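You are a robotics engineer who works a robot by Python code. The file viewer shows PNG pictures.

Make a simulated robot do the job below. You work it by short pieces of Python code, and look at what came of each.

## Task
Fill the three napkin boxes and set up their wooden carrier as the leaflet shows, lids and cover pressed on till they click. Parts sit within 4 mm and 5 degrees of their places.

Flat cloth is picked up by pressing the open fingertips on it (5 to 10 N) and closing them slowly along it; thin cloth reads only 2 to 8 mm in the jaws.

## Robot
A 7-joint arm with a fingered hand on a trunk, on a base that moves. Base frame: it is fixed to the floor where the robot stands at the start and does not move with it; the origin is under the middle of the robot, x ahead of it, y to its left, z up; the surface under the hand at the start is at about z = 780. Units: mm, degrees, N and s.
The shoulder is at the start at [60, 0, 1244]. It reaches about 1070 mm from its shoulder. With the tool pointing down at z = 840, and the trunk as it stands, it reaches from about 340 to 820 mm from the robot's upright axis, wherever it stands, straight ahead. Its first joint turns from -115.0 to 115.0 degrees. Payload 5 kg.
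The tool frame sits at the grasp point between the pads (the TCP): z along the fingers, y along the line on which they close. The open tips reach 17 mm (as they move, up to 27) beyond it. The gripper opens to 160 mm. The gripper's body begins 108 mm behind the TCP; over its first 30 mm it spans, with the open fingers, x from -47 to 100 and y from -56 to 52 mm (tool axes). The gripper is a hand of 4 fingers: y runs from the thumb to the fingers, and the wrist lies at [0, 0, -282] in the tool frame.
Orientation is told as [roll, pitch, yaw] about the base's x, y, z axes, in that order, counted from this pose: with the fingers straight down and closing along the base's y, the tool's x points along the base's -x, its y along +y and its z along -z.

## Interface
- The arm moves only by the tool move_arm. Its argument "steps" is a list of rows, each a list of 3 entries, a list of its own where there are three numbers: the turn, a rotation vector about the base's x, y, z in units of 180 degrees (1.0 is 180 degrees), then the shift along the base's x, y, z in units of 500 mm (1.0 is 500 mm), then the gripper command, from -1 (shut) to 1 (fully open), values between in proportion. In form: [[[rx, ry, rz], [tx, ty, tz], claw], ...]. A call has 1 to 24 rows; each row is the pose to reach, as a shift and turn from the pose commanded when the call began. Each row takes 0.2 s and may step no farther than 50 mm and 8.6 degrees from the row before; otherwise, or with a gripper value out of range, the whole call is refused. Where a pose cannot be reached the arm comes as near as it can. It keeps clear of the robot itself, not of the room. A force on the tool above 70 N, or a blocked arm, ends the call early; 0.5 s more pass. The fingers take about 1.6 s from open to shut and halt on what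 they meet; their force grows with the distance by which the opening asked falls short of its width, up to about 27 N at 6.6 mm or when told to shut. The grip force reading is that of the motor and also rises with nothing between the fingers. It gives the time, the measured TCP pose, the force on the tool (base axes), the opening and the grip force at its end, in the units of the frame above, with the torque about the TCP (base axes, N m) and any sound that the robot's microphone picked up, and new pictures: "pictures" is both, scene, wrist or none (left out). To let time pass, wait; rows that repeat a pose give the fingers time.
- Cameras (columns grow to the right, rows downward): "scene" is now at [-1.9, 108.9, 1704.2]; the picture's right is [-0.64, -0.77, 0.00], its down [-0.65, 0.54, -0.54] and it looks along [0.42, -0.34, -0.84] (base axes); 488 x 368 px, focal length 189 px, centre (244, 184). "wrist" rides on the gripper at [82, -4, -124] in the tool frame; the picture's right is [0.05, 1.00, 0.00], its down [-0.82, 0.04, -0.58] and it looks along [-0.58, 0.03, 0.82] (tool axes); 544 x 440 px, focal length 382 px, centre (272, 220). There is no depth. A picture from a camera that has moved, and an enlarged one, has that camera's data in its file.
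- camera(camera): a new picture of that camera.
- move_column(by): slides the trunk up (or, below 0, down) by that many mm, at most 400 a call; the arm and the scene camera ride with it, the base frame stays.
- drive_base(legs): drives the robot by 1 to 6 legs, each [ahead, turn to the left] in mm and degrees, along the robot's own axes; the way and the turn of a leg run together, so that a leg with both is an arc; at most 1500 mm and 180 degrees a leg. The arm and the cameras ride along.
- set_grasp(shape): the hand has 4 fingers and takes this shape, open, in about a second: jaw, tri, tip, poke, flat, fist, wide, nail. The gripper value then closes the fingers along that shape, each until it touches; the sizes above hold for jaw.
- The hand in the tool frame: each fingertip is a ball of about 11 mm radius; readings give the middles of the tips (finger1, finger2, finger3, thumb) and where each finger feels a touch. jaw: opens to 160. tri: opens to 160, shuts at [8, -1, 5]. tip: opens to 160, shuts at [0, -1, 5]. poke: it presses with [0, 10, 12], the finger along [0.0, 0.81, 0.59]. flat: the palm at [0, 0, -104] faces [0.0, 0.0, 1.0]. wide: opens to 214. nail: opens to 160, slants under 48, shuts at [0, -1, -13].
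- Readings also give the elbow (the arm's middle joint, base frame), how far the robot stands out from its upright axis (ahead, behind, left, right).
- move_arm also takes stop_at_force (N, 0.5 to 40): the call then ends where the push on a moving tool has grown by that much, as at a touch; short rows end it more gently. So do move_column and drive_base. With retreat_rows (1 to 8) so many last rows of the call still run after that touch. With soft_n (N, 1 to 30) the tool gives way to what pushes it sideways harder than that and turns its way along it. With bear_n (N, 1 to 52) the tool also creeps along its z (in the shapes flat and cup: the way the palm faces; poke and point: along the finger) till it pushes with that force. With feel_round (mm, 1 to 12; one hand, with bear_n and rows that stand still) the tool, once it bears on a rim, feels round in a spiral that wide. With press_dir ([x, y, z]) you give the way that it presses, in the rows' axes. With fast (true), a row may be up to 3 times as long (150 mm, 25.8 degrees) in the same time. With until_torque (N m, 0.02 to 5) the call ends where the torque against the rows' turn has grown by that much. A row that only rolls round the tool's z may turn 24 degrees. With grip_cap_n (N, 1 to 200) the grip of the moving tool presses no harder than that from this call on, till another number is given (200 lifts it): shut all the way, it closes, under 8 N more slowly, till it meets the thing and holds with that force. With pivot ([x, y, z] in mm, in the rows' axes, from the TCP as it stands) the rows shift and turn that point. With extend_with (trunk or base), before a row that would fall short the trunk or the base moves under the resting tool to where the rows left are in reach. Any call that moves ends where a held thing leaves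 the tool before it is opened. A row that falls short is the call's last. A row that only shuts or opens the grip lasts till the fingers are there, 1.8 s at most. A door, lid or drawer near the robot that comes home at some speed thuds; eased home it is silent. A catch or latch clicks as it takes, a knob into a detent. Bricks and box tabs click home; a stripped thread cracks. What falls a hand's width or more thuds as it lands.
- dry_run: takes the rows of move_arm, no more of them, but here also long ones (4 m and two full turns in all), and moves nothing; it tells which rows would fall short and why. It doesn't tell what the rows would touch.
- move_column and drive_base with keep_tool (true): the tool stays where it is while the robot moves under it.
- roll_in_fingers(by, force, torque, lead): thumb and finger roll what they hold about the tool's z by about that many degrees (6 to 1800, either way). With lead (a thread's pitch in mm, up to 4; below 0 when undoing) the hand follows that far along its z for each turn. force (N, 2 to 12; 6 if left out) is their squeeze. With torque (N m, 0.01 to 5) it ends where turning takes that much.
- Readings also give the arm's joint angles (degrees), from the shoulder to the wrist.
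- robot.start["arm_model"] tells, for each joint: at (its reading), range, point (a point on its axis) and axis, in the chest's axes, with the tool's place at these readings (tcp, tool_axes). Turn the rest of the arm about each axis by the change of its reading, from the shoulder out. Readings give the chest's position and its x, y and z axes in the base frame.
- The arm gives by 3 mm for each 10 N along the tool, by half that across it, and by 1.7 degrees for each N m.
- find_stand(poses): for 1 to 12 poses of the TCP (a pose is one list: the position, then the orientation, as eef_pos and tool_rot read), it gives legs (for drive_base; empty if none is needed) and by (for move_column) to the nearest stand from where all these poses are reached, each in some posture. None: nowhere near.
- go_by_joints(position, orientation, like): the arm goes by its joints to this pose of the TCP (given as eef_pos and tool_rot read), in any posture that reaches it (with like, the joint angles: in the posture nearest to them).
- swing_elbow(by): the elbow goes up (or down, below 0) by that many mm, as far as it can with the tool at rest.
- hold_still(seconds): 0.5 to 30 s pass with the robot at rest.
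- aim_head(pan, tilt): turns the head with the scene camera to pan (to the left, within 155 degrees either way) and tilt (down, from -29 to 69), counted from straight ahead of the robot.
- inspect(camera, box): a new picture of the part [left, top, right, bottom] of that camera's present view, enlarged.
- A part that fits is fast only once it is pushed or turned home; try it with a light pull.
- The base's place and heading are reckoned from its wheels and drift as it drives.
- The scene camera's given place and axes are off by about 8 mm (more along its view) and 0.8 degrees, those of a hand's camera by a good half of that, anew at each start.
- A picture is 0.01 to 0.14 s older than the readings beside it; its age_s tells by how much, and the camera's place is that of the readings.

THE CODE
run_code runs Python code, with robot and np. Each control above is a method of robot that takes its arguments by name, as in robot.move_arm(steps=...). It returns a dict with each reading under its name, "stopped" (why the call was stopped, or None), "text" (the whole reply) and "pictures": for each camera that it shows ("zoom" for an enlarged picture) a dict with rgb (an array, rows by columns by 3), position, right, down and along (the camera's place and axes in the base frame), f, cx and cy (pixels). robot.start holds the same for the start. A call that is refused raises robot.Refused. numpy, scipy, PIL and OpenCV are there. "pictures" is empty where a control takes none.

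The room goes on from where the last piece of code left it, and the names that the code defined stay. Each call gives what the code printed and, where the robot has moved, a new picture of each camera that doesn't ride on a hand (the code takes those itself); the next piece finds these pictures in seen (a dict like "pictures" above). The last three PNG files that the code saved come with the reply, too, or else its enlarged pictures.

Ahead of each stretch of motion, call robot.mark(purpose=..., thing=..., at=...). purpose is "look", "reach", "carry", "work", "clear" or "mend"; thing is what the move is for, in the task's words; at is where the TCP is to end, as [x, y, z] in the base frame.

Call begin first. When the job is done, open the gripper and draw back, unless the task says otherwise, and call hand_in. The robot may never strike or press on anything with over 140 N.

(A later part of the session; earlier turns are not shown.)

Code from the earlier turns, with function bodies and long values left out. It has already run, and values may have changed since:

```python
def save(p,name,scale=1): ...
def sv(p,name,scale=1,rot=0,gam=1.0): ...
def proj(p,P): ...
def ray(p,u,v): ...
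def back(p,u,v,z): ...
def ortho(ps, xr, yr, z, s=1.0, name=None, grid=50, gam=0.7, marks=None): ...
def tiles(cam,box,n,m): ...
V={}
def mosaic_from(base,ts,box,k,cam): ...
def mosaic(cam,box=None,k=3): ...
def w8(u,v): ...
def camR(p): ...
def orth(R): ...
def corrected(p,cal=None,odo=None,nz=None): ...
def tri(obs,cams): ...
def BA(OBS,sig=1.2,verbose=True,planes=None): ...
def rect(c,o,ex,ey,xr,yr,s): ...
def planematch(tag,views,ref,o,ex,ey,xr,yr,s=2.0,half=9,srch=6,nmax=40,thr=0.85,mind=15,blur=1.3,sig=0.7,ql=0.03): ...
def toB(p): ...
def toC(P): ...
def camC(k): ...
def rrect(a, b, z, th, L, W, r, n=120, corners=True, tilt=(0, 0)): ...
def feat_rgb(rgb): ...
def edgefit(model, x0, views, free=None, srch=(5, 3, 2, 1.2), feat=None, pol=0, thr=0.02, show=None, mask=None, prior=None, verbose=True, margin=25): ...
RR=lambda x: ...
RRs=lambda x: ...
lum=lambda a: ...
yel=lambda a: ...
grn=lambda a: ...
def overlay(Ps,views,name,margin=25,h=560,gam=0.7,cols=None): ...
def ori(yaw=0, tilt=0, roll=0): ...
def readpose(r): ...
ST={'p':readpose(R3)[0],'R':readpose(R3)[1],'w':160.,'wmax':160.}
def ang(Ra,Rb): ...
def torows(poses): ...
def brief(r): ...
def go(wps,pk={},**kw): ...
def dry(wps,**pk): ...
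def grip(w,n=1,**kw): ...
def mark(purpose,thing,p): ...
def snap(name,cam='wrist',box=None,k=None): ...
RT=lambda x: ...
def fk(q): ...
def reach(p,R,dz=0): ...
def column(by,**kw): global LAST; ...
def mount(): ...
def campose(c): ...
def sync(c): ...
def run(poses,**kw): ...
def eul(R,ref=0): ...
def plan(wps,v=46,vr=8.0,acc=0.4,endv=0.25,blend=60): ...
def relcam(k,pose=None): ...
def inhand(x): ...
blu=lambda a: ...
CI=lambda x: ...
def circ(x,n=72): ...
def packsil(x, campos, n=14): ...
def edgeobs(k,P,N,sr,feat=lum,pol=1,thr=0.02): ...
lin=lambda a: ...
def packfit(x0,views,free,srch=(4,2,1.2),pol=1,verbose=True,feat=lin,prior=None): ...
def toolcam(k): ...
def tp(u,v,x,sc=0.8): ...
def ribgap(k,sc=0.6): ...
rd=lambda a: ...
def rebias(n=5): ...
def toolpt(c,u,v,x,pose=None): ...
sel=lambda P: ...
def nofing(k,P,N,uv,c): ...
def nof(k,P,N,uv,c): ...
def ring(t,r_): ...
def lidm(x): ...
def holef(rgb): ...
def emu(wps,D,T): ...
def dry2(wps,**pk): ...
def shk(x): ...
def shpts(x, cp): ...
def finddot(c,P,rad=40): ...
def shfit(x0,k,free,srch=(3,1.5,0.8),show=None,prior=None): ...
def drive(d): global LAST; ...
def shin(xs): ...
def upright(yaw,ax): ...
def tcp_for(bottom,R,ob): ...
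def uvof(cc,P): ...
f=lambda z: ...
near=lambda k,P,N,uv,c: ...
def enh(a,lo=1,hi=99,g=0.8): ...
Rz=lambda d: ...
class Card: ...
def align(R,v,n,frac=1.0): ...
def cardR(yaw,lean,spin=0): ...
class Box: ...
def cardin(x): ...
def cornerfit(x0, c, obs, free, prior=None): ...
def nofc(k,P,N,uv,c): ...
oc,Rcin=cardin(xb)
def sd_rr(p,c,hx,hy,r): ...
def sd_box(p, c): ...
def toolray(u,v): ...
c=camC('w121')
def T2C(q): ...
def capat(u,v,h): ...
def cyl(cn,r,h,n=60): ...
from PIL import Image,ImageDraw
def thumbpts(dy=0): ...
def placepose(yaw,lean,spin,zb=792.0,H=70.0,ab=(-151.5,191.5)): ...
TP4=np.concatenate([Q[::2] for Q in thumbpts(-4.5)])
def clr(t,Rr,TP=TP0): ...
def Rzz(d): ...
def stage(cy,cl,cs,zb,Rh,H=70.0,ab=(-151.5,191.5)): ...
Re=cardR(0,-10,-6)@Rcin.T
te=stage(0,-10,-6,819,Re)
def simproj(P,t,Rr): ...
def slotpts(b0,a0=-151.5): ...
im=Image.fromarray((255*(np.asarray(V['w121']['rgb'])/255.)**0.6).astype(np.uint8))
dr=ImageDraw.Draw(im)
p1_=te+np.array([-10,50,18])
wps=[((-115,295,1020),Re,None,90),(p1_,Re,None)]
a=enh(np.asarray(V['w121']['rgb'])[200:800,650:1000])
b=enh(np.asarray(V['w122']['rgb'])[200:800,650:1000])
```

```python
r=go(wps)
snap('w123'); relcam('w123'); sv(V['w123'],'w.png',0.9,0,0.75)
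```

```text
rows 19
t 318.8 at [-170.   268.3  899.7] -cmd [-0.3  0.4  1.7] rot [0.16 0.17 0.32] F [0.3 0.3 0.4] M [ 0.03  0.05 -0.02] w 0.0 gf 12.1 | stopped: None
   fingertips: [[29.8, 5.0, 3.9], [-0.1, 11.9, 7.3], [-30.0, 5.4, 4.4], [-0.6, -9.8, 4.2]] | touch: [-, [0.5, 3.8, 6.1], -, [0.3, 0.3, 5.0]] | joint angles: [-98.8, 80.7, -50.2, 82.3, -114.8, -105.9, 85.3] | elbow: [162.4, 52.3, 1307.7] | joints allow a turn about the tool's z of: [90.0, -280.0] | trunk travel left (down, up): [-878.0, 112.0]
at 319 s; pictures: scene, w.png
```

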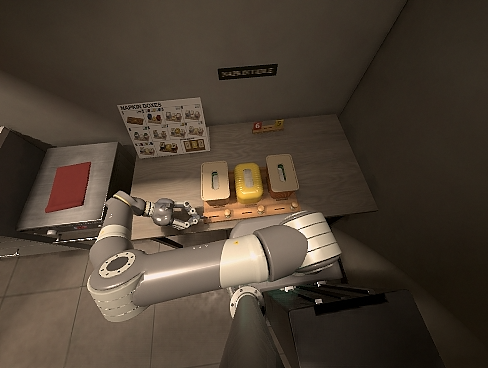

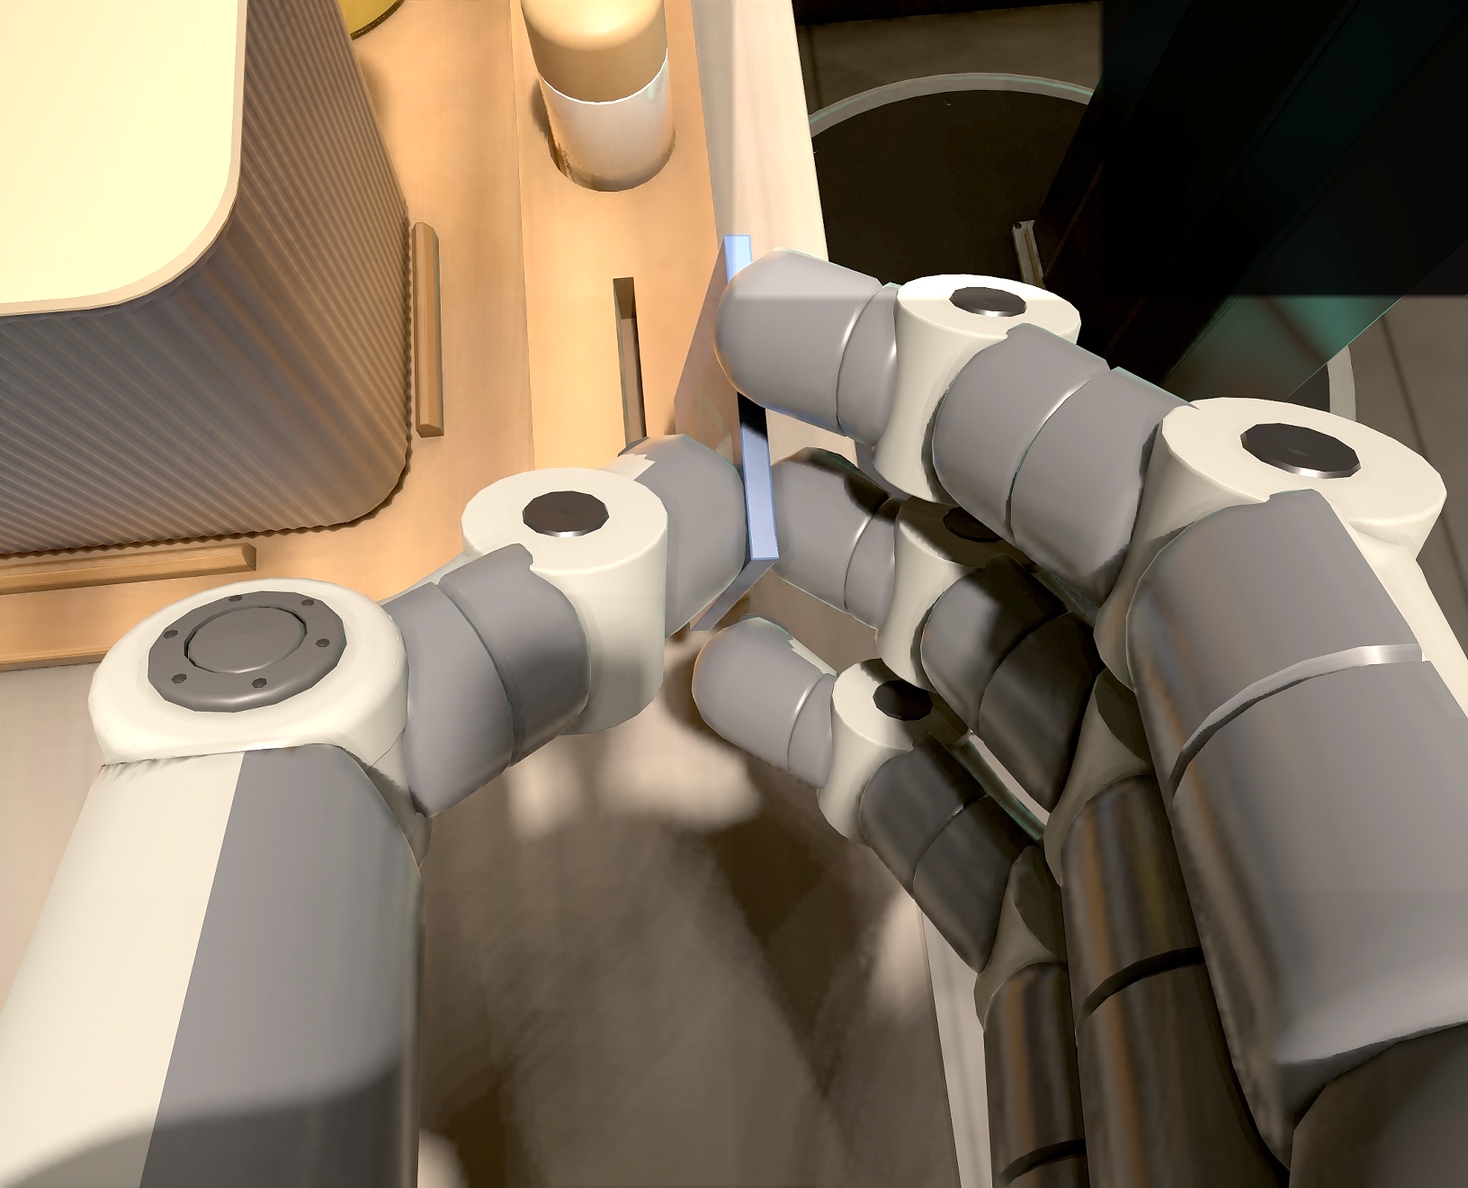

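```python
def crop(k,box,s,name,step=20,e=True):
    a=np.asarray(V[k]['rgb'])[box[1]:box[3],box[0]:box[2]]
    im=Image.fromarray(enh(a) if e else a).resize((int((box[2]-box[0])*s),int((box[3]-box[1])*s)),Image.BICUBIC); dr=ImageDraw.Draw(im)
    for u in range(-(-box[0]//step)*step,box[2],step): dr.line([((u-box[0])*s,0),((u-box[0])*s,8)],fill=(0,255,255)); dr.text(((u-box[0])*s+2,8),str(u),fill=(0,255,255))
    for v in range(-(-box[1]//step)*step,box[3],step): dr.line([(0,(v-box[1])*s),(8,(v-box[1])*s)],fill=(0,255,255)); dr.text((10,(v-box[1])*s-4),str(v),fill=(0,255,255))
    if name: im.save(name)
    return im
crop('w123',(660,240,900,520),5,'t1.png'); crop('w123',(720,560,900,740),6,'t2.png')
```

```text
at 319 s; pictures: t1.png, t2.png
```

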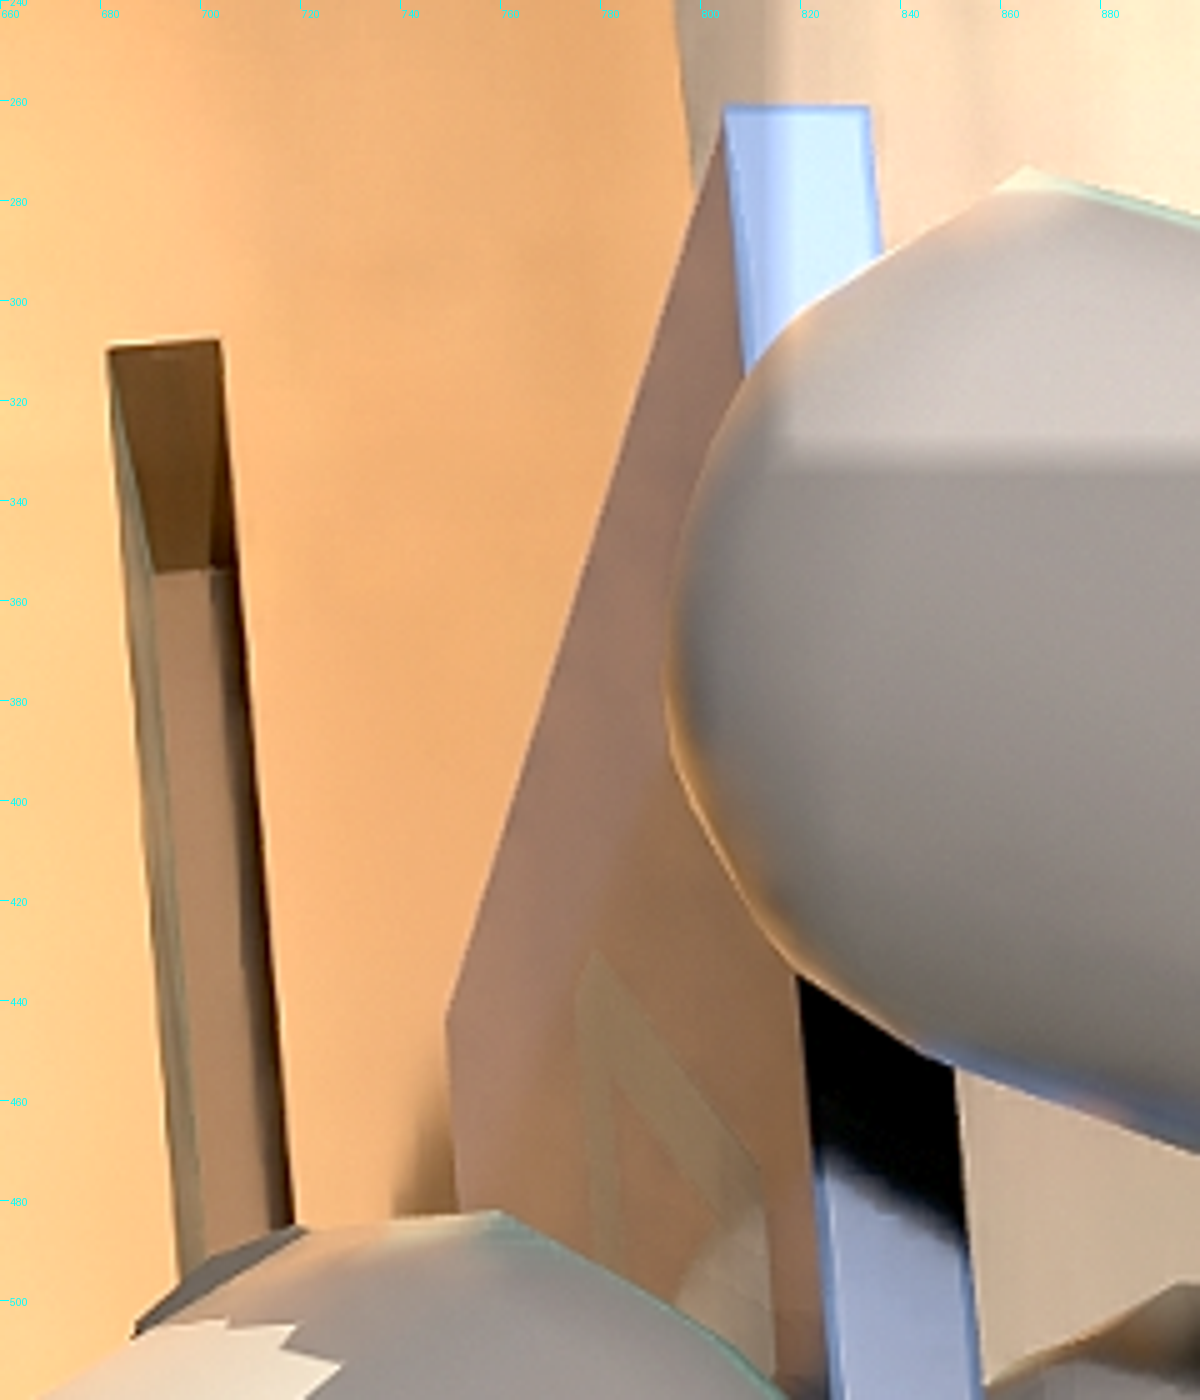

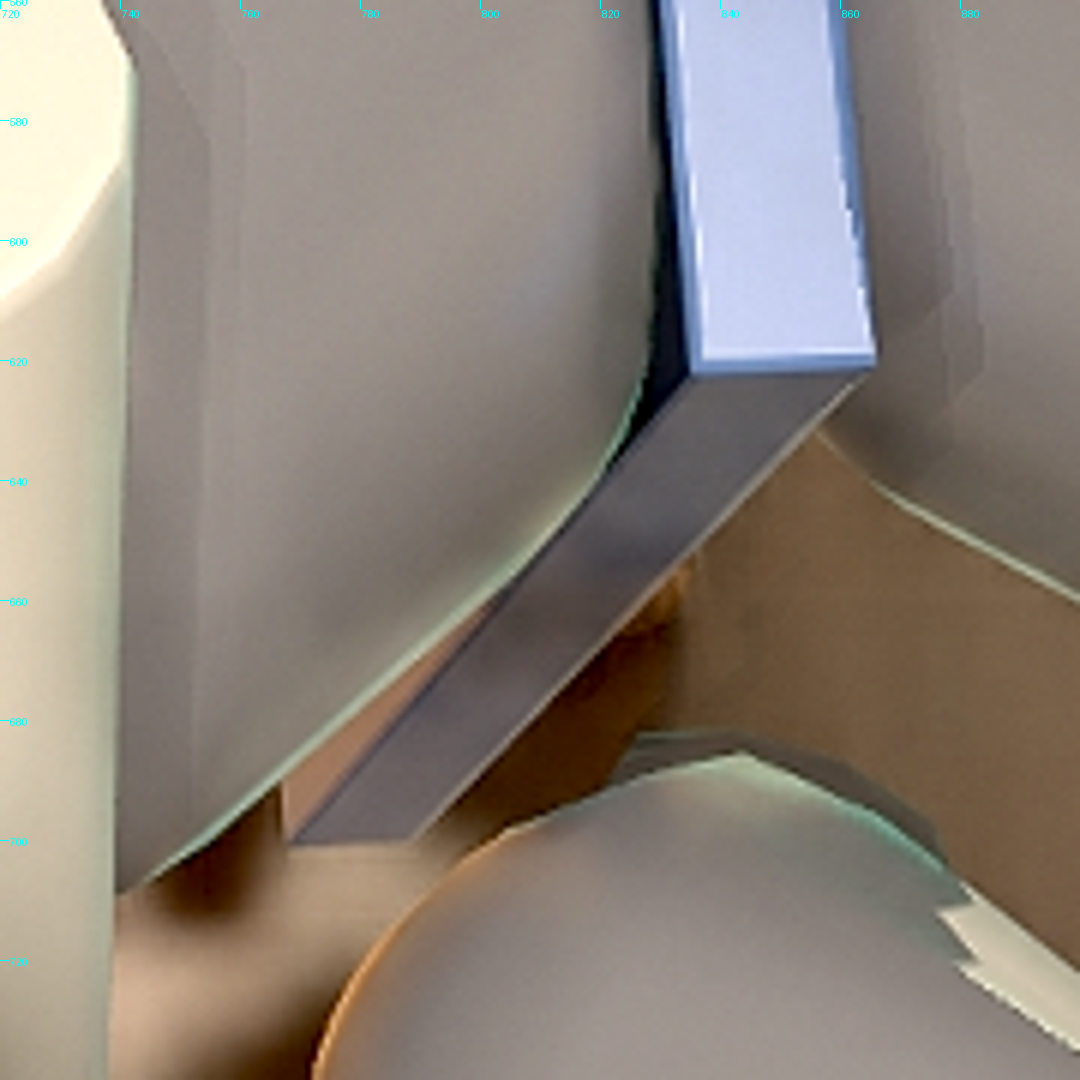

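```python
from scipy.optimize import least_squares
def ccorner(x,s):  # s=(sa,sb,top?1:0)
    return np.array(x[:3])+cardR(*x[3:6])@np.array([s[0]*x[8]/2,s[1]*x[6]/2,0 if s[2] else -x[7]])
def fitcard(k,obs,x0,free,pri=None):
    c=camC(k); x0=np.array(x0,float)
    def res(z):
        x=x0.copy(); x[free]=z
        r=[(proj(c,ccorner(x,s)[None])[0]-uv) for s,uv in obs.items()]
        r=np.concatenate(r)
        if pri is not None: r=np.r_[r,pri(x)]
        return r
    s=least_squares(res,x0[free]); x=x0.copy(); x[free]=s.x
    print('fit',x.round(2),'res',s.fun.round(1)); return x
obs={(1,-1,1):(804.6,260.8),(-1,-1,1):(834.0,261.0),(1,-1,0):(749.0,444.0),(1,1,1):(835.3,622.5),(-1,1,1):(866.2,621.2),(1,1,0):(768.2,700.5),(-1,1,0):(788.7,700.2)}
x0=np.r_[ST['p']+ST['R']@oc,0,-10,-6,50,70,3.8]
print(x0)
xk=fitcard('w123c',obs,x0,[0,1,2,3,4,5,7,8])
xk2=fitcard('w123c',obs,x0,[0,1,2,3,4,5,8])
cc=camC('w123c')
for z in (812.4,810.5):
    S=[back(cc,u,v,z) for u,v in [(681.2,309.4),(704.2,307.4),(695.8,496),(719.2,484.4)]]
    print(z,np.round(S,2))
print([back(cc,u,v,792).round(1) for u,v in [(691,354.4),(701.8,353.8)]])
for x in (xk,xk2): print([ccorner(x,s).round(2) for s in [(0,1,0),(0,-1,0)]])
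```

```text
[-173.59  248.82  905.56    0.    -10.     -6.     50.     70.      3.8 ]
fit [-173.39  249.22  905.56   -0.68   -9.56   -5.75   50.     67.95    4.  ] res [ 0.2 -0.1 -0.1  0.1 -0.1  0.   0.1  0.  -0.2 -0.  -0.4  0.4  0.5 -0.5]
fit [-173.4   249.2   905.48   -0.64   -9.32   -6.12   50.     70.      4.01] res [ 0.2 -0.4 -0.1 -0.3  0.   1.5  0.1  0.4 -0.2  0.3 -0.4 -0.2  0.3 -1.2]
812.4 [[-148.22  167.62  812.4 ]
 [-153.49  167.7   812.4 ]
 [-147.85  213.89  812.4 ]
 [-153.15  211.73  812.4 ]]
810.5 [[-148.09  166.39  810.5 ]
 [-153.4   166.46  810.5 ]
 [-147.71  213.04  810.5 ]
 [-153.05  210.86  810.5 ]]
[array([-148.2,  167.2,  792. ]), array([-150.9,  167.3,  792. ])]
[array([-161.54,  267.15,  836.43]), array([-162.96,  217.41,  841.36])]
[array([-161.5 ,  266.47,  834.17]), array([-162.92,  216.76,  839.43])]
at 319 s; pictures: none, as the robot has not moved
```

```python
def inhand2(x):
    return ST['R'].T@(np.array(x[:3])-ST['p']), ST['R'].T@cardR(*x[3:6])
oc,Rcin=inhand2(xk); HC=68.0
pin_t=np.array([-0.35,1.05,5.75]); pin_c=Rcin.T@(pin_t-oc); print(oc,pin_c)
oBL=oc+Rcin@[0,25,-HC]; oBR=oc+Rcin@[0,-25,-HC]
Re2=Rzz(1.2)@ST['R']
th=np.array([-150.5,217.0,816.0])-Re2@oBL
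print(th,eul(Re2),th+Re2@oBR, clr(th,Re2), clr(th-[0,0,10],Re2))
mark('carry','blue card',th-[0,0,22])
r=go([(th+[-1,14,8],Re2,None,15),(th,Re2,None)],pk=dict(v=14),stop_at_force=2.0)
snap('w124'); relcam('w124'); sv(V['w124'],'w.png',0.9,0,0.75); crop('w124',(680,400,900,760),4,'t1.png')
```

```text
[17.94  0.62 10.01] [  0.18  15.82 -10.13]
[-158.67  217.67  877.68] [ 79.33 -50.63  -4.81] [-150.88  167.25  820.94] 4.7286558093905455 7.388490201237396
rows 6
t 321.6 at [-158.2  217.9  879.1] -cmd [0.4 0.2 1.4] rot [ 0.09 -0.21  0.19] F [ 0.  -0.5  0.7] M [ 0.03 -0.01  0.  ] w 0.0 gf 12.6 | stopped: None
   fingertips: [[29.8, 5.0, 3.9], [-0.1, 11.9, 7.3], [-30.0, 5.4, 4.4], [-0.6, -9.8, 4.2]] | touch: [-, [-0.4, 3.5, 5.2], -, [0.0, 0.1, 5.1]] | joint angles: [-100.8, 82.3, -51.4, 90.5, -116.6, -96.7, 76.0] | elbow: [149.5, 50.6, 1296.7] | joints allow a turn about the tool's z of: [100.0, -270.0] | trunk travel left (down, up): [-878.0, 112.0]
at 322 s; pictures: scene, w.png, t1.png
```

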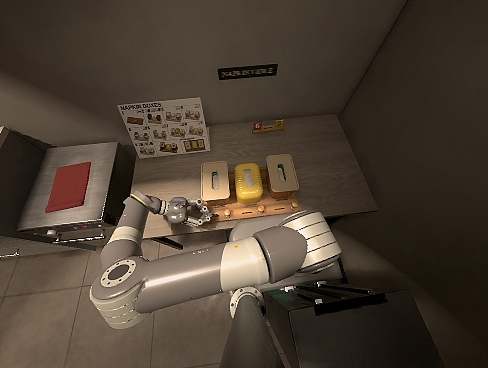

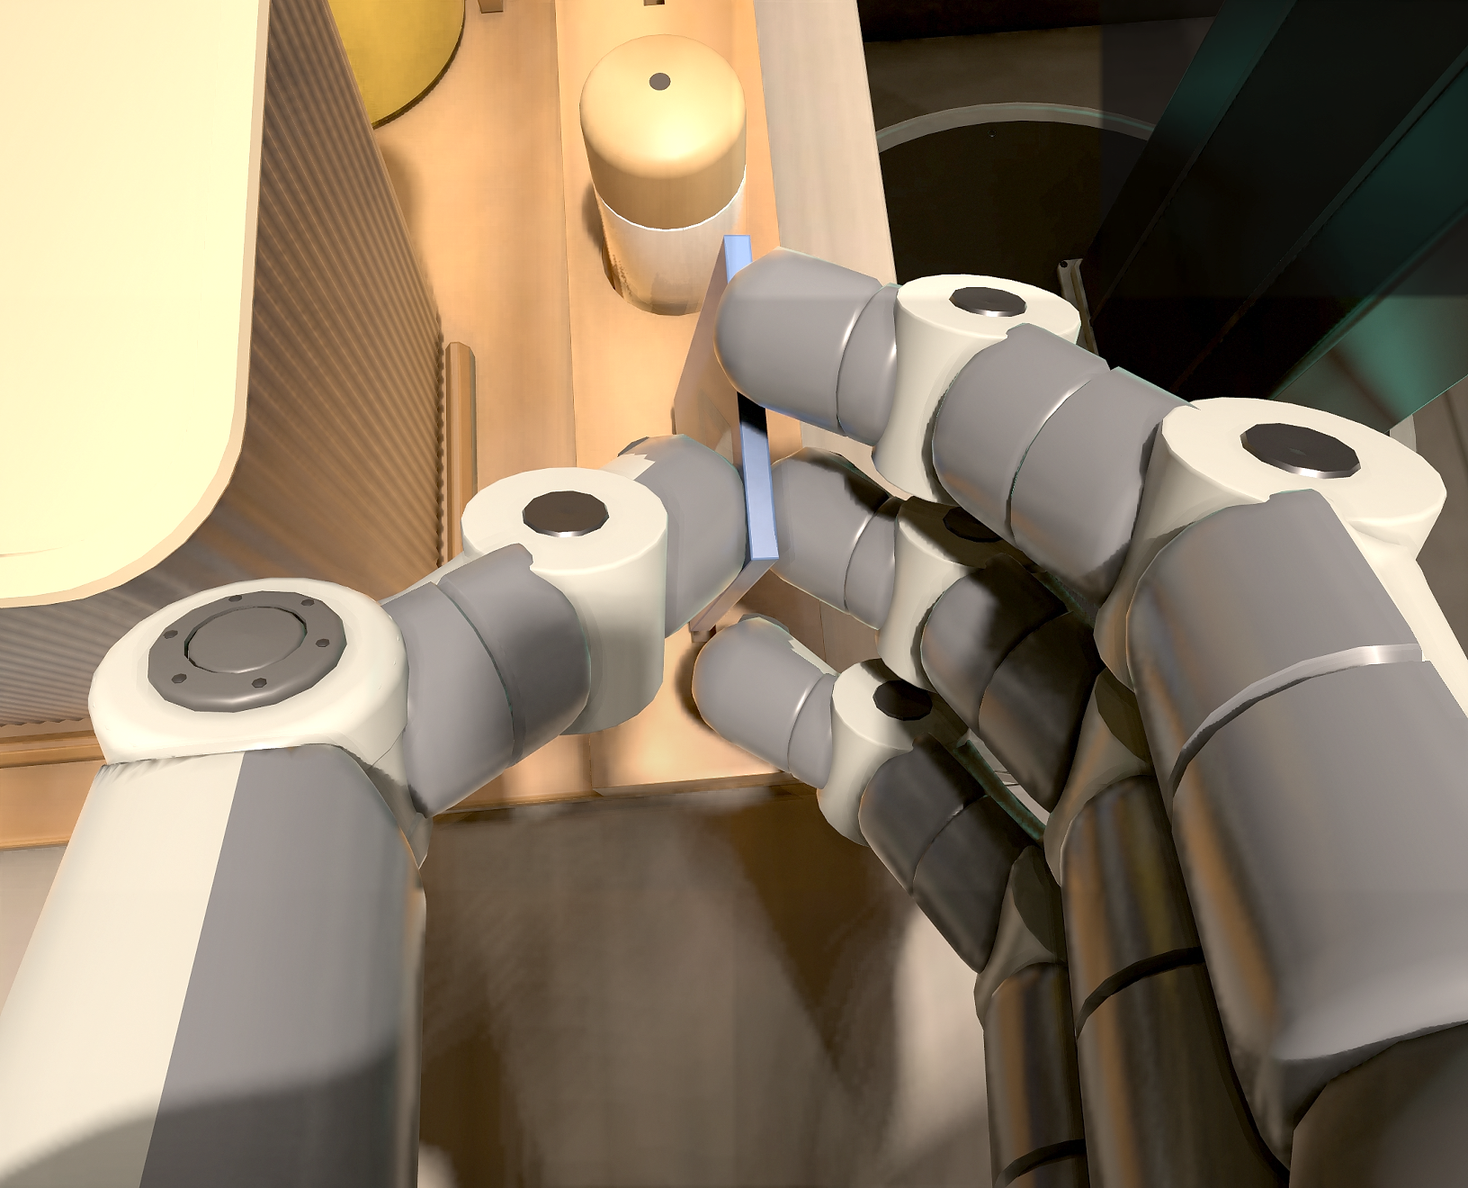

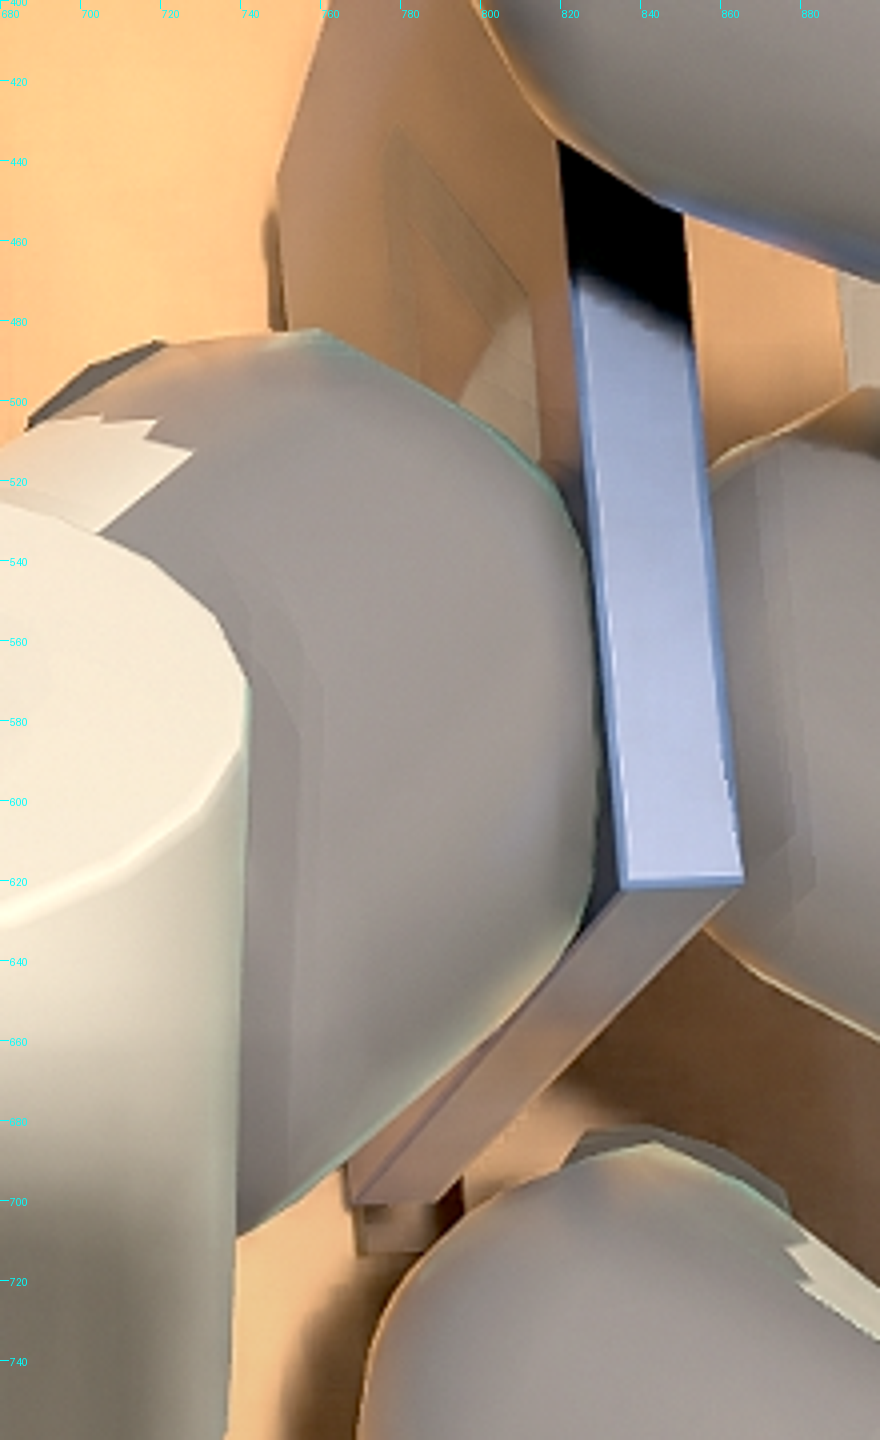

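```python
crop('w124',(750,675,820,730),14,'t1.png',step=10); crop('w124',(725,430,785,495),14,'t2.png',step=10)
```

```text
at 322 s; pictures: t1.png, t2.png
```

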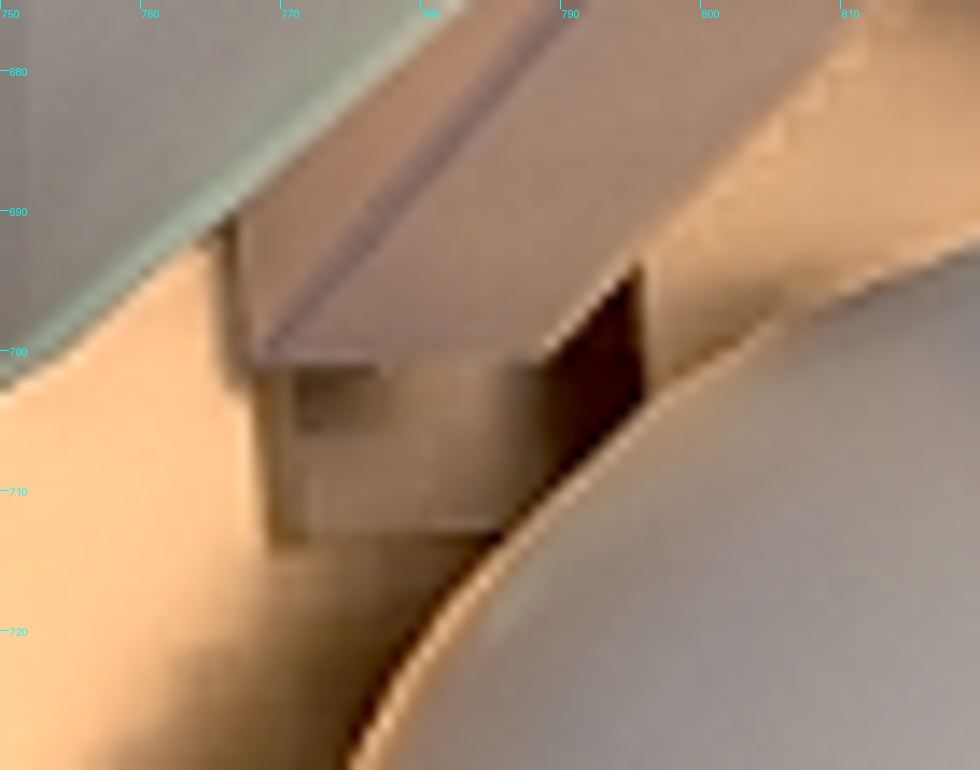

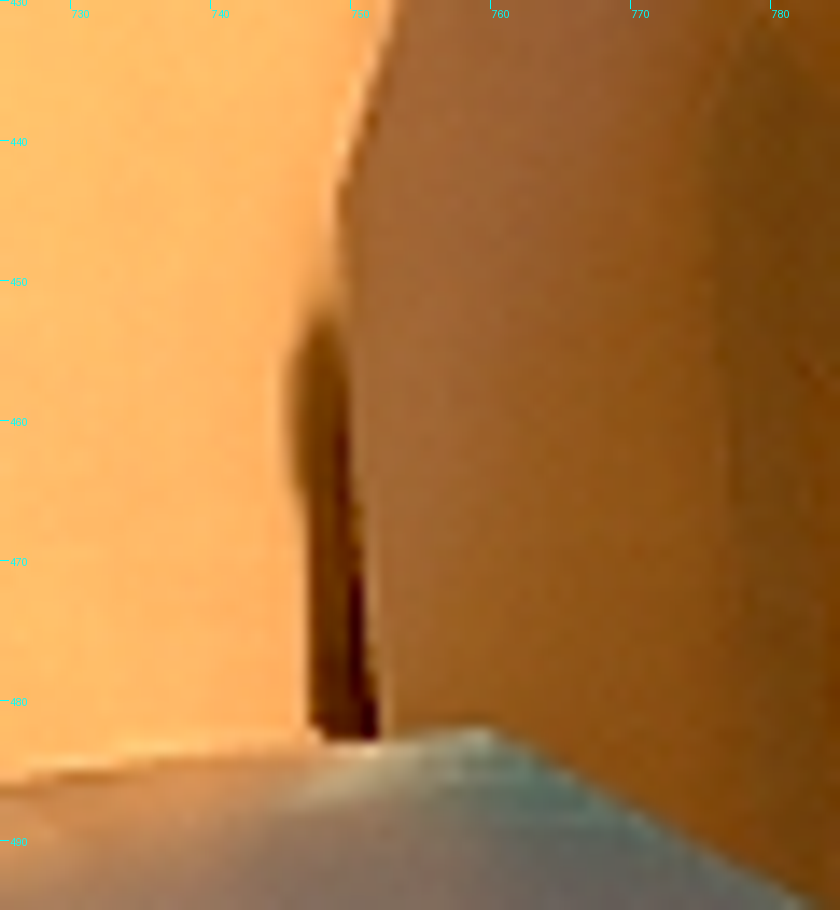

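```python
cc=camC('w124c')
for z in (812.4,811):
    print(z,[back(cc,u,v,z).round(2)[:2] for u,v in [(769.0,714.0),(795.9,694),(796.5,703),(749.8,476),(748.6,460)]])
print([ (ST['p']+ST['R']@(oc+Rcin@[sa*2,sb*25,-HC])).round(2) for sb in (1,-1) for sa in (1,-1)])
```

```text
812.4 [array([-148.45,  218.59]), array([-153.81,  215.19]), array([-153.78,  216.94]), array([-148.35,  169.82]), array([-148.36,  166.33])]
811 [array([-148.41,  218.27]), array([-153.8 ,  214.84]), array([-153.77,  216.6 ]), array([-148.3 ,  169.17]), array([-148.32,  165.66])]
[array([-148.53,  217.02,  816.33]), array([-152.47,  216.98,  815.67]), array([-148.91,  167.26,  821.27]), array([-152.85,  167.23,  820.6 ])]
at 322 s; pictures: none, as the robot has not moved
```

```python
def stage2(ab,zb,cl,cs,Rh,cy=0):
    Rc=cardR(cy,cl,cs); pinw=np.array([*ab,zb])+Rc@(np.array([0,0,HC])+pin_c)
    return pinw-Rh@pin_t
Rh0=Rzz(0.5)@Re2
tA=np.array([-150.9,217.5,812.5])-Rh0@oBL
tA2=tA-[0,0,3.5]
Rh1=Rzz(1.5)@Re2
tB=stage2((-150.7,192.6),807,-7.5,-5.2,Rh1,cy=0.5)
Rh2=Rzz(4.0)@Re2; tC=stage2((-150.7,192.6),802,-4,-3,Rh2)
Rh3=Rzz(6.5)@Re2; tD=stage2((-150.85,192.6),792.5,-1.7,-1.3,Rh3)
print(ST['p'],tA,tA2,tB,tC,tD,[round(clr(t_,R_),1) for t_,R_ in [(tA2,Rh0),(tB,Rh1),(tC,Rh2),(tD,Rh3)]],clr(tD,Rh3,TP4))
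r=run([(tA,Rh0,0),(tA2,Rh0,0),(tB,Rh1,0)],stop_at_force=2.0)
snap('w125'); relcam('w125'); crop('w125',(680,400,900,760),4,'t1.png')
```

```text
[-158.67  217.67  877.68] [-159.07  218.1   874.18] [-159.07  218.1   870.68] [-156.81  217.67  866.7 ] [-153.44  215.61  862.8 ] [-151.51  213.95  853.94] [np.float64(8.2), np.float64(7.8), np.float64(6.6), np.float64(6.7)] 5.080963671820815
t 322.7 at [-156.6  218.2  868.9] -cmd [0.2 0.6 2.2] rot [-0.03  0.27  0.45] F [-0.4 -0.1  0.2] M [ 0.01 -0.03  0.01] w 0.0 gf 11.9 | stopped: None
   fingertips: [[29.8, 5.0, 3.9], [-0.1, 10.8, 7.3], [-30.0, 5.4, 4.4], [0.4, -11.3, 3.5]] | touch: [-, [-0.5, 2.9, 5.9], -, [-0.5, -0.7, 5.2]] | joint angles: [-101.0, 83.5, -51.0, 89.8, -117.1, -95.4, 74.6] | elbow: [149.4, 54.6, 1290.9] | joints allow a turn about the tool's z of: [100.0, -270.0] | trunk travel left (down, up): [-878.0, 112.0]
at 323 s; pictures: scene, t1.png
```

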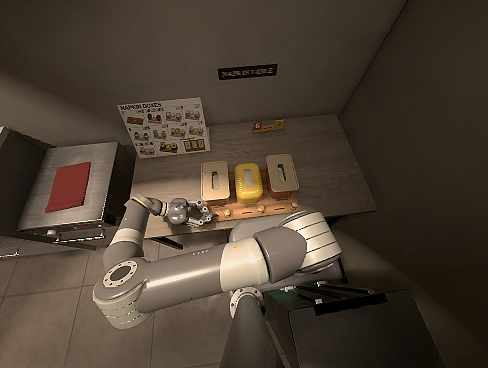

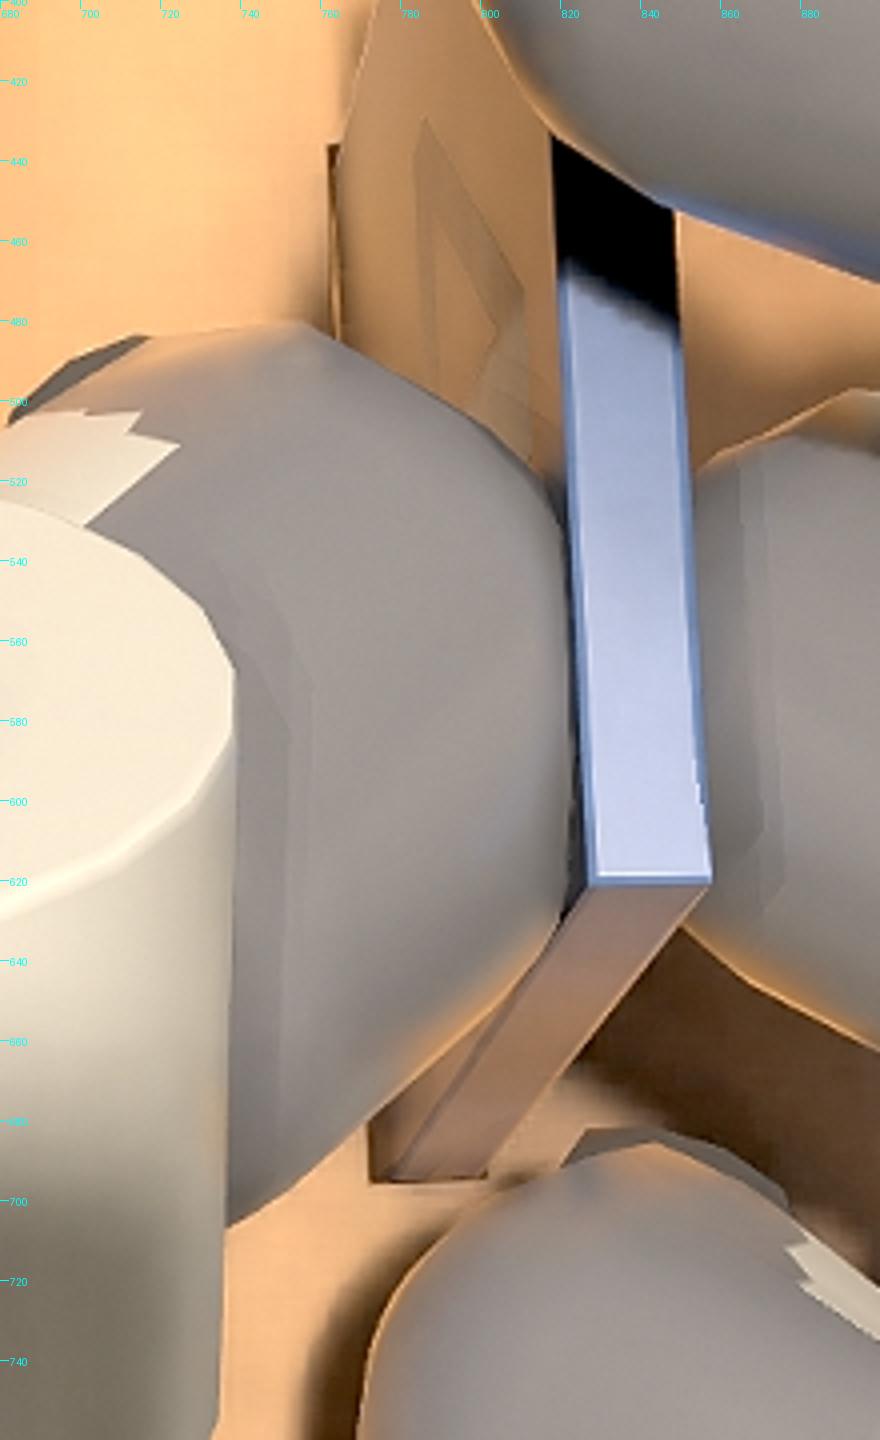

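```python
tM=(tC+tD)/2; RhM=Rzz(5.4)@Re2
r=run([(tC,Rh2,0),(tM,RhM,0),(tD,Rh3,0),(tD-[0,0,2],Rh3,0)],stop_at_force=3.0)
snap('w126'); relcam('w126'); sv(V['w126'],'w.png',0.9,0,0.75)
```

```text
t 324.1 at [-151.8  213.5  858.2] -cmd [ 0.6 -1.2  0.3] rot [-0.18 -0.05  0.23] F [-0.7  0.1  0.1] M [ 0.02  0.02 -0.05] w 0.0 gf 11.7 | stopped: stopped in row 4: the force on the tool changed by as much as was asked; the commanded pose now lies on the row's line, as far along as the tool got
   fingertips: [[29.8, 5.0, 3.9], [0.1, 10.8, 6.3], [-30.0, 5.4, 4.4], [0.4, -11.3, 3.5]] | touch: [-, [0.1, 2.5, 7.5], -, [0.4, -1.4, 4.3]] | joint angles: [-102.8, 85.1, -51.3, 90.4, -118.7, -91.8, 70.6] | elbow: [134.3, 50.9, 1278.7] | joints allow a turn about the tool's z of: [50.0, -270.0] | trunk travel left (down, up): [-878.0, 112.0] | stopped in row 4: the force on the tool changed by as much as was asked; the commanded pose now lies on the row's line, as far along as the tool got
at 324 s; pictures: scene, w.png
```

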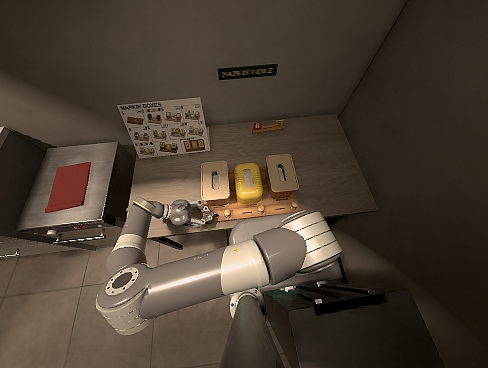

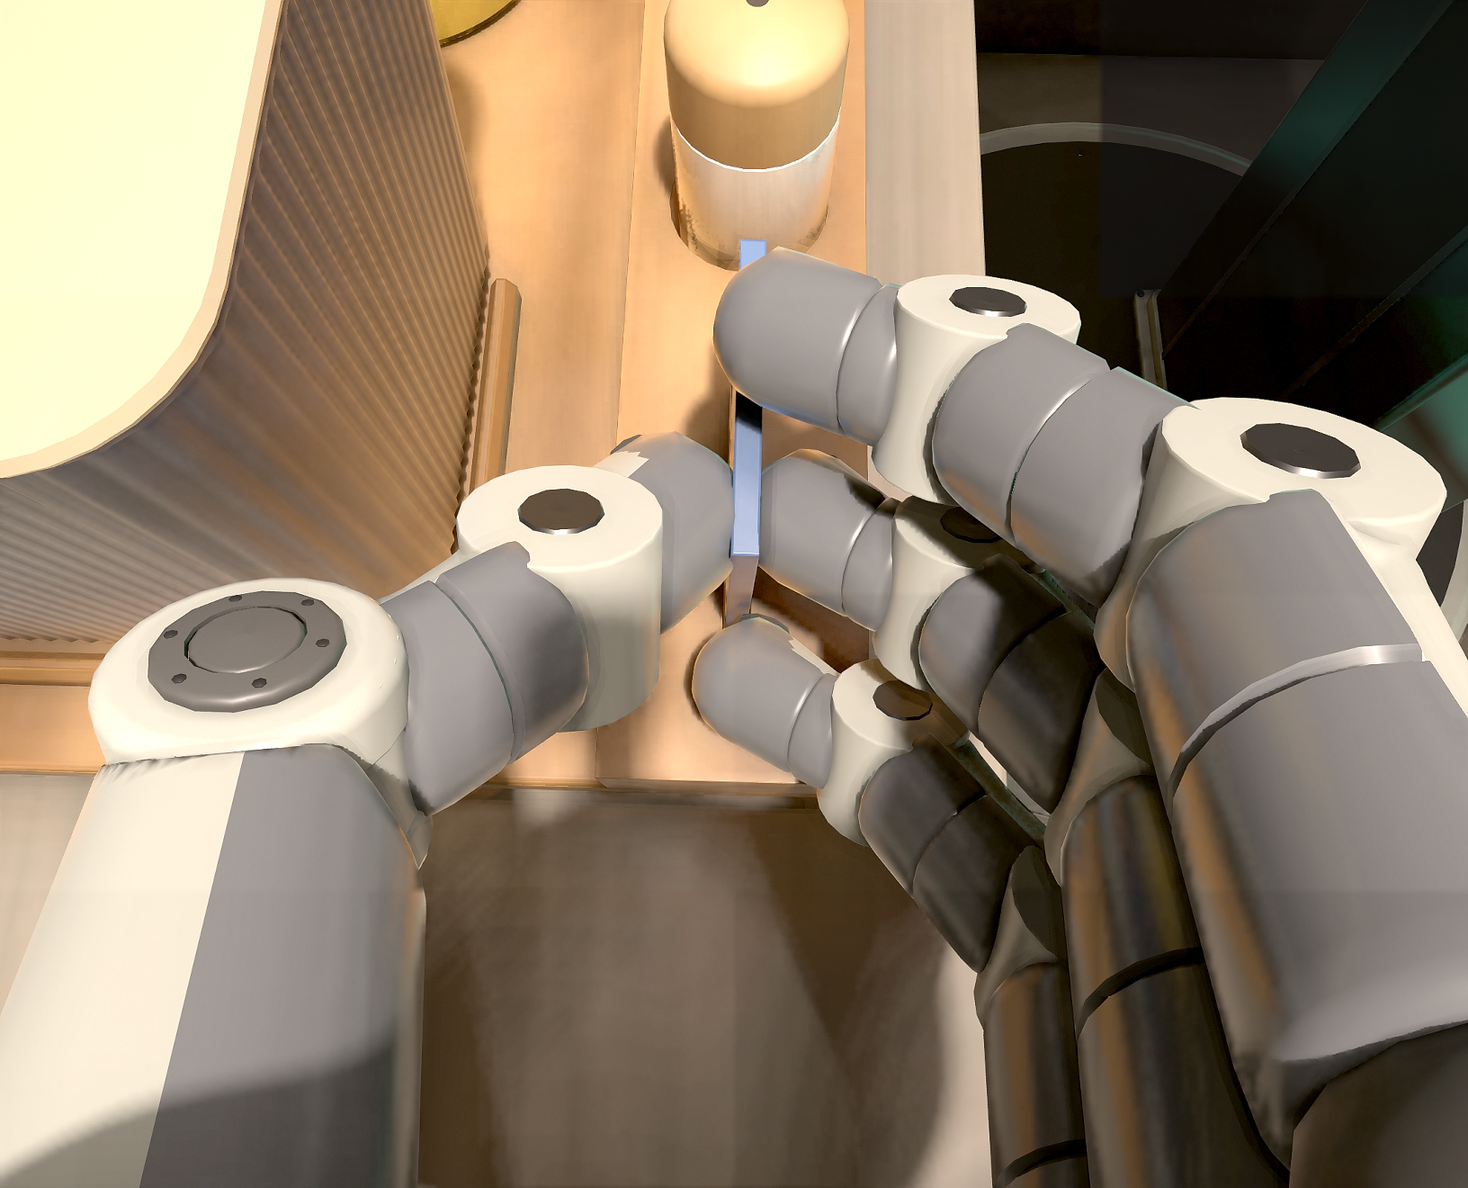

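```python
crop('w126',(790,240,880,320),10,'t1.png',step=10); crop('w126',(780,580,880,720),8,'t2.png',step=10); print(ST['p'],eul(ST['R']))
```

```text
[-152.36  214.69  857.86] [ 85.83 -50.63  -4.81]
at 324 s; pictures: t1.png, t2.png
```

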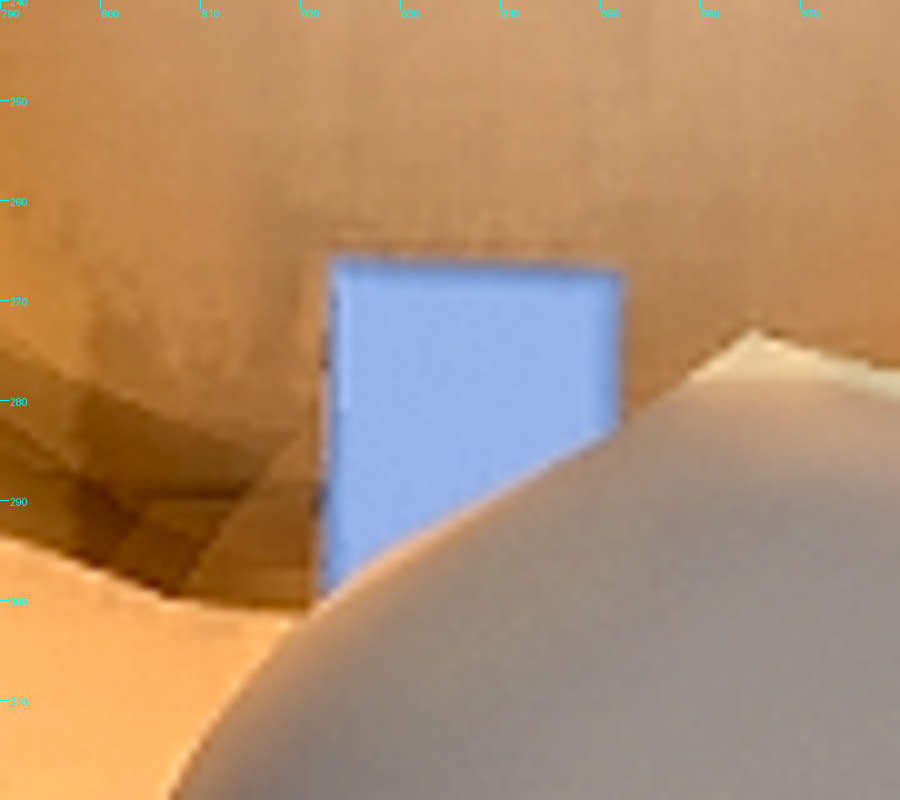

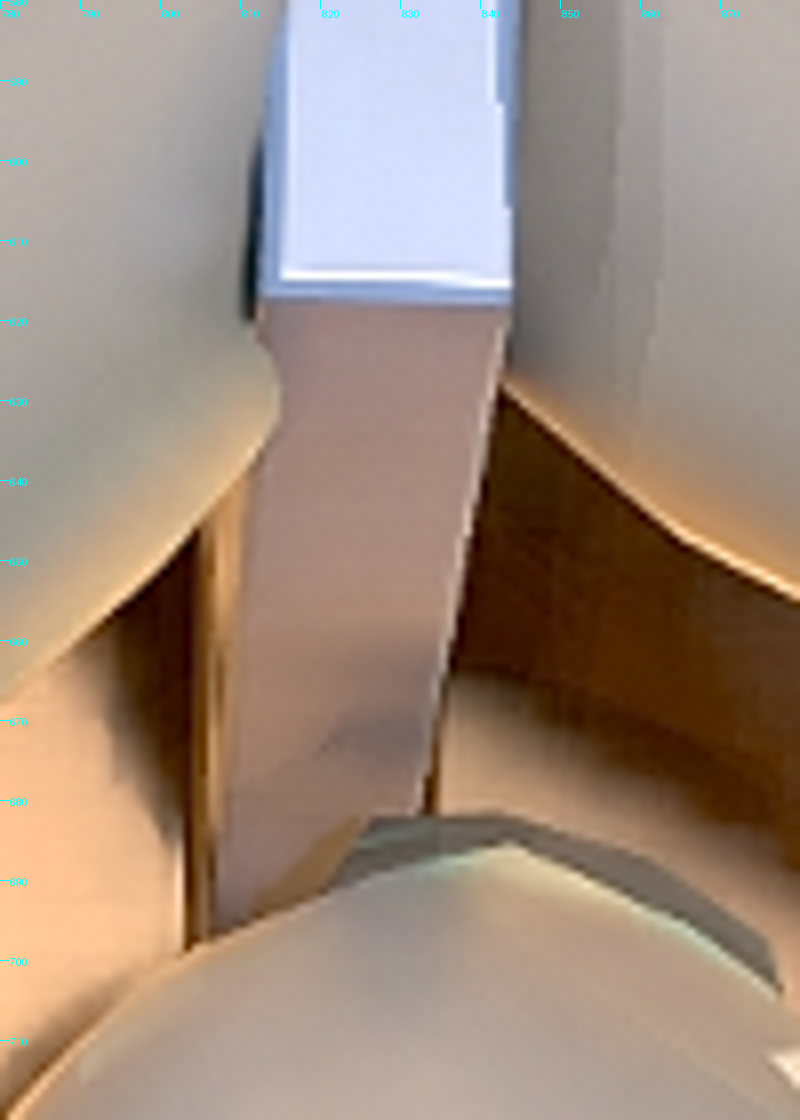

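```python
cc=camC('w126c')
obs={(1,-1,1):(823.0,265.3),(-1,-1,1):(852.3,267.0),(1,1,1):(812.2,617.0),(-1,1,1):(844.0,618.2)}
def edgepri(x):
    out=[]
    for s,uv in [((1,1),(806.8,694.0)),((-1,1),(832.3,681.0))]:
        A_,B_=proj(cc,np.array([ccorner(x,(*s,1)),ccorner(x,(*s,0))])); d=(B_-A_)/np.linalg.norm(B_-A_)
        out.append(d[0]*(uv[1]-A_[1])-d[1]*(uv[0]-A_[0]))
    return out
x0=np.r_[-152,194,864,0,-2,-2,50,68,4.0]
xk=fitcard('w126c',obs,x0,[0,1,2,3,4,5],edgepri)
for sp in (-1,-2,-3,-4):
    x0[5]=sp; x=fitcard('w126c',obs,x0,[0,1,2,3,4],edgepri); print([ccorner(x,s).round(1) for s in [(0,1,0),(0,-1,0)]])
print([back(cc,u,v,812.2).round(2) for u,v in [(803,695),(834.8,678)]])
```

```text
fit [-153.32  194.92  864.26   -0.08   -1.74   -2.64   50.     68.      4.  ] res [ 0.1  0.3 -0.1 -0.3  0.2  0.1 -0.3 -0.1 -0.2  0.2]
fit [-153.32  195.68  866.05   -0.13   -1.87   -1.     50.     68.      4.  ] res [ 0.   0.3  0.  -0.2 -0.1 -0.  -0.  -0.1 -0.7  0.8]
[array([-151. ,  219.5,  797.7]), array([-151.2,  169.5,  798.5])]
fit [-153.32  195.21  864.95   -0.1    -1.79   -2.     50.     68.      4.  ] res [ 0.1  0.3 -0.1 -0.3  0.1  0.  -0.2 -0.1 -0.4  0.4]
[array([-151.1,  217.8,  796.1]), array([-151.3,  167.8,  797.9])]
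fit [-153.32  194.76  863.89   -0.07   -1.71   -3.     50.     68.      4.  ] res [ 0.2  0.3 -0.1 -0.3  0.3  0.1 -0.3 -0.1 -0.   0. ]
[array([-151.2,  216.2,  794.7]), array([-151.4,  166.2,  797.3])]
fit [-153.32  194.33  862.87   -0.05   -1.63   -4.     50.     68.      4.  ] res [ 0.2  0.3 -0.2 -0.4  0.5  0.2 -0.5 -0.   0.3 -0.4]
[array([-151.3,  214.5,  793.3]), array([-151.5,  164.6,  796.8])]
[array([-149.09,  217.72,  812.2 ]), array([-154.46,  214.58,  812.2 ])]
at 324 s; pictures: none, as the robot has not moved
```

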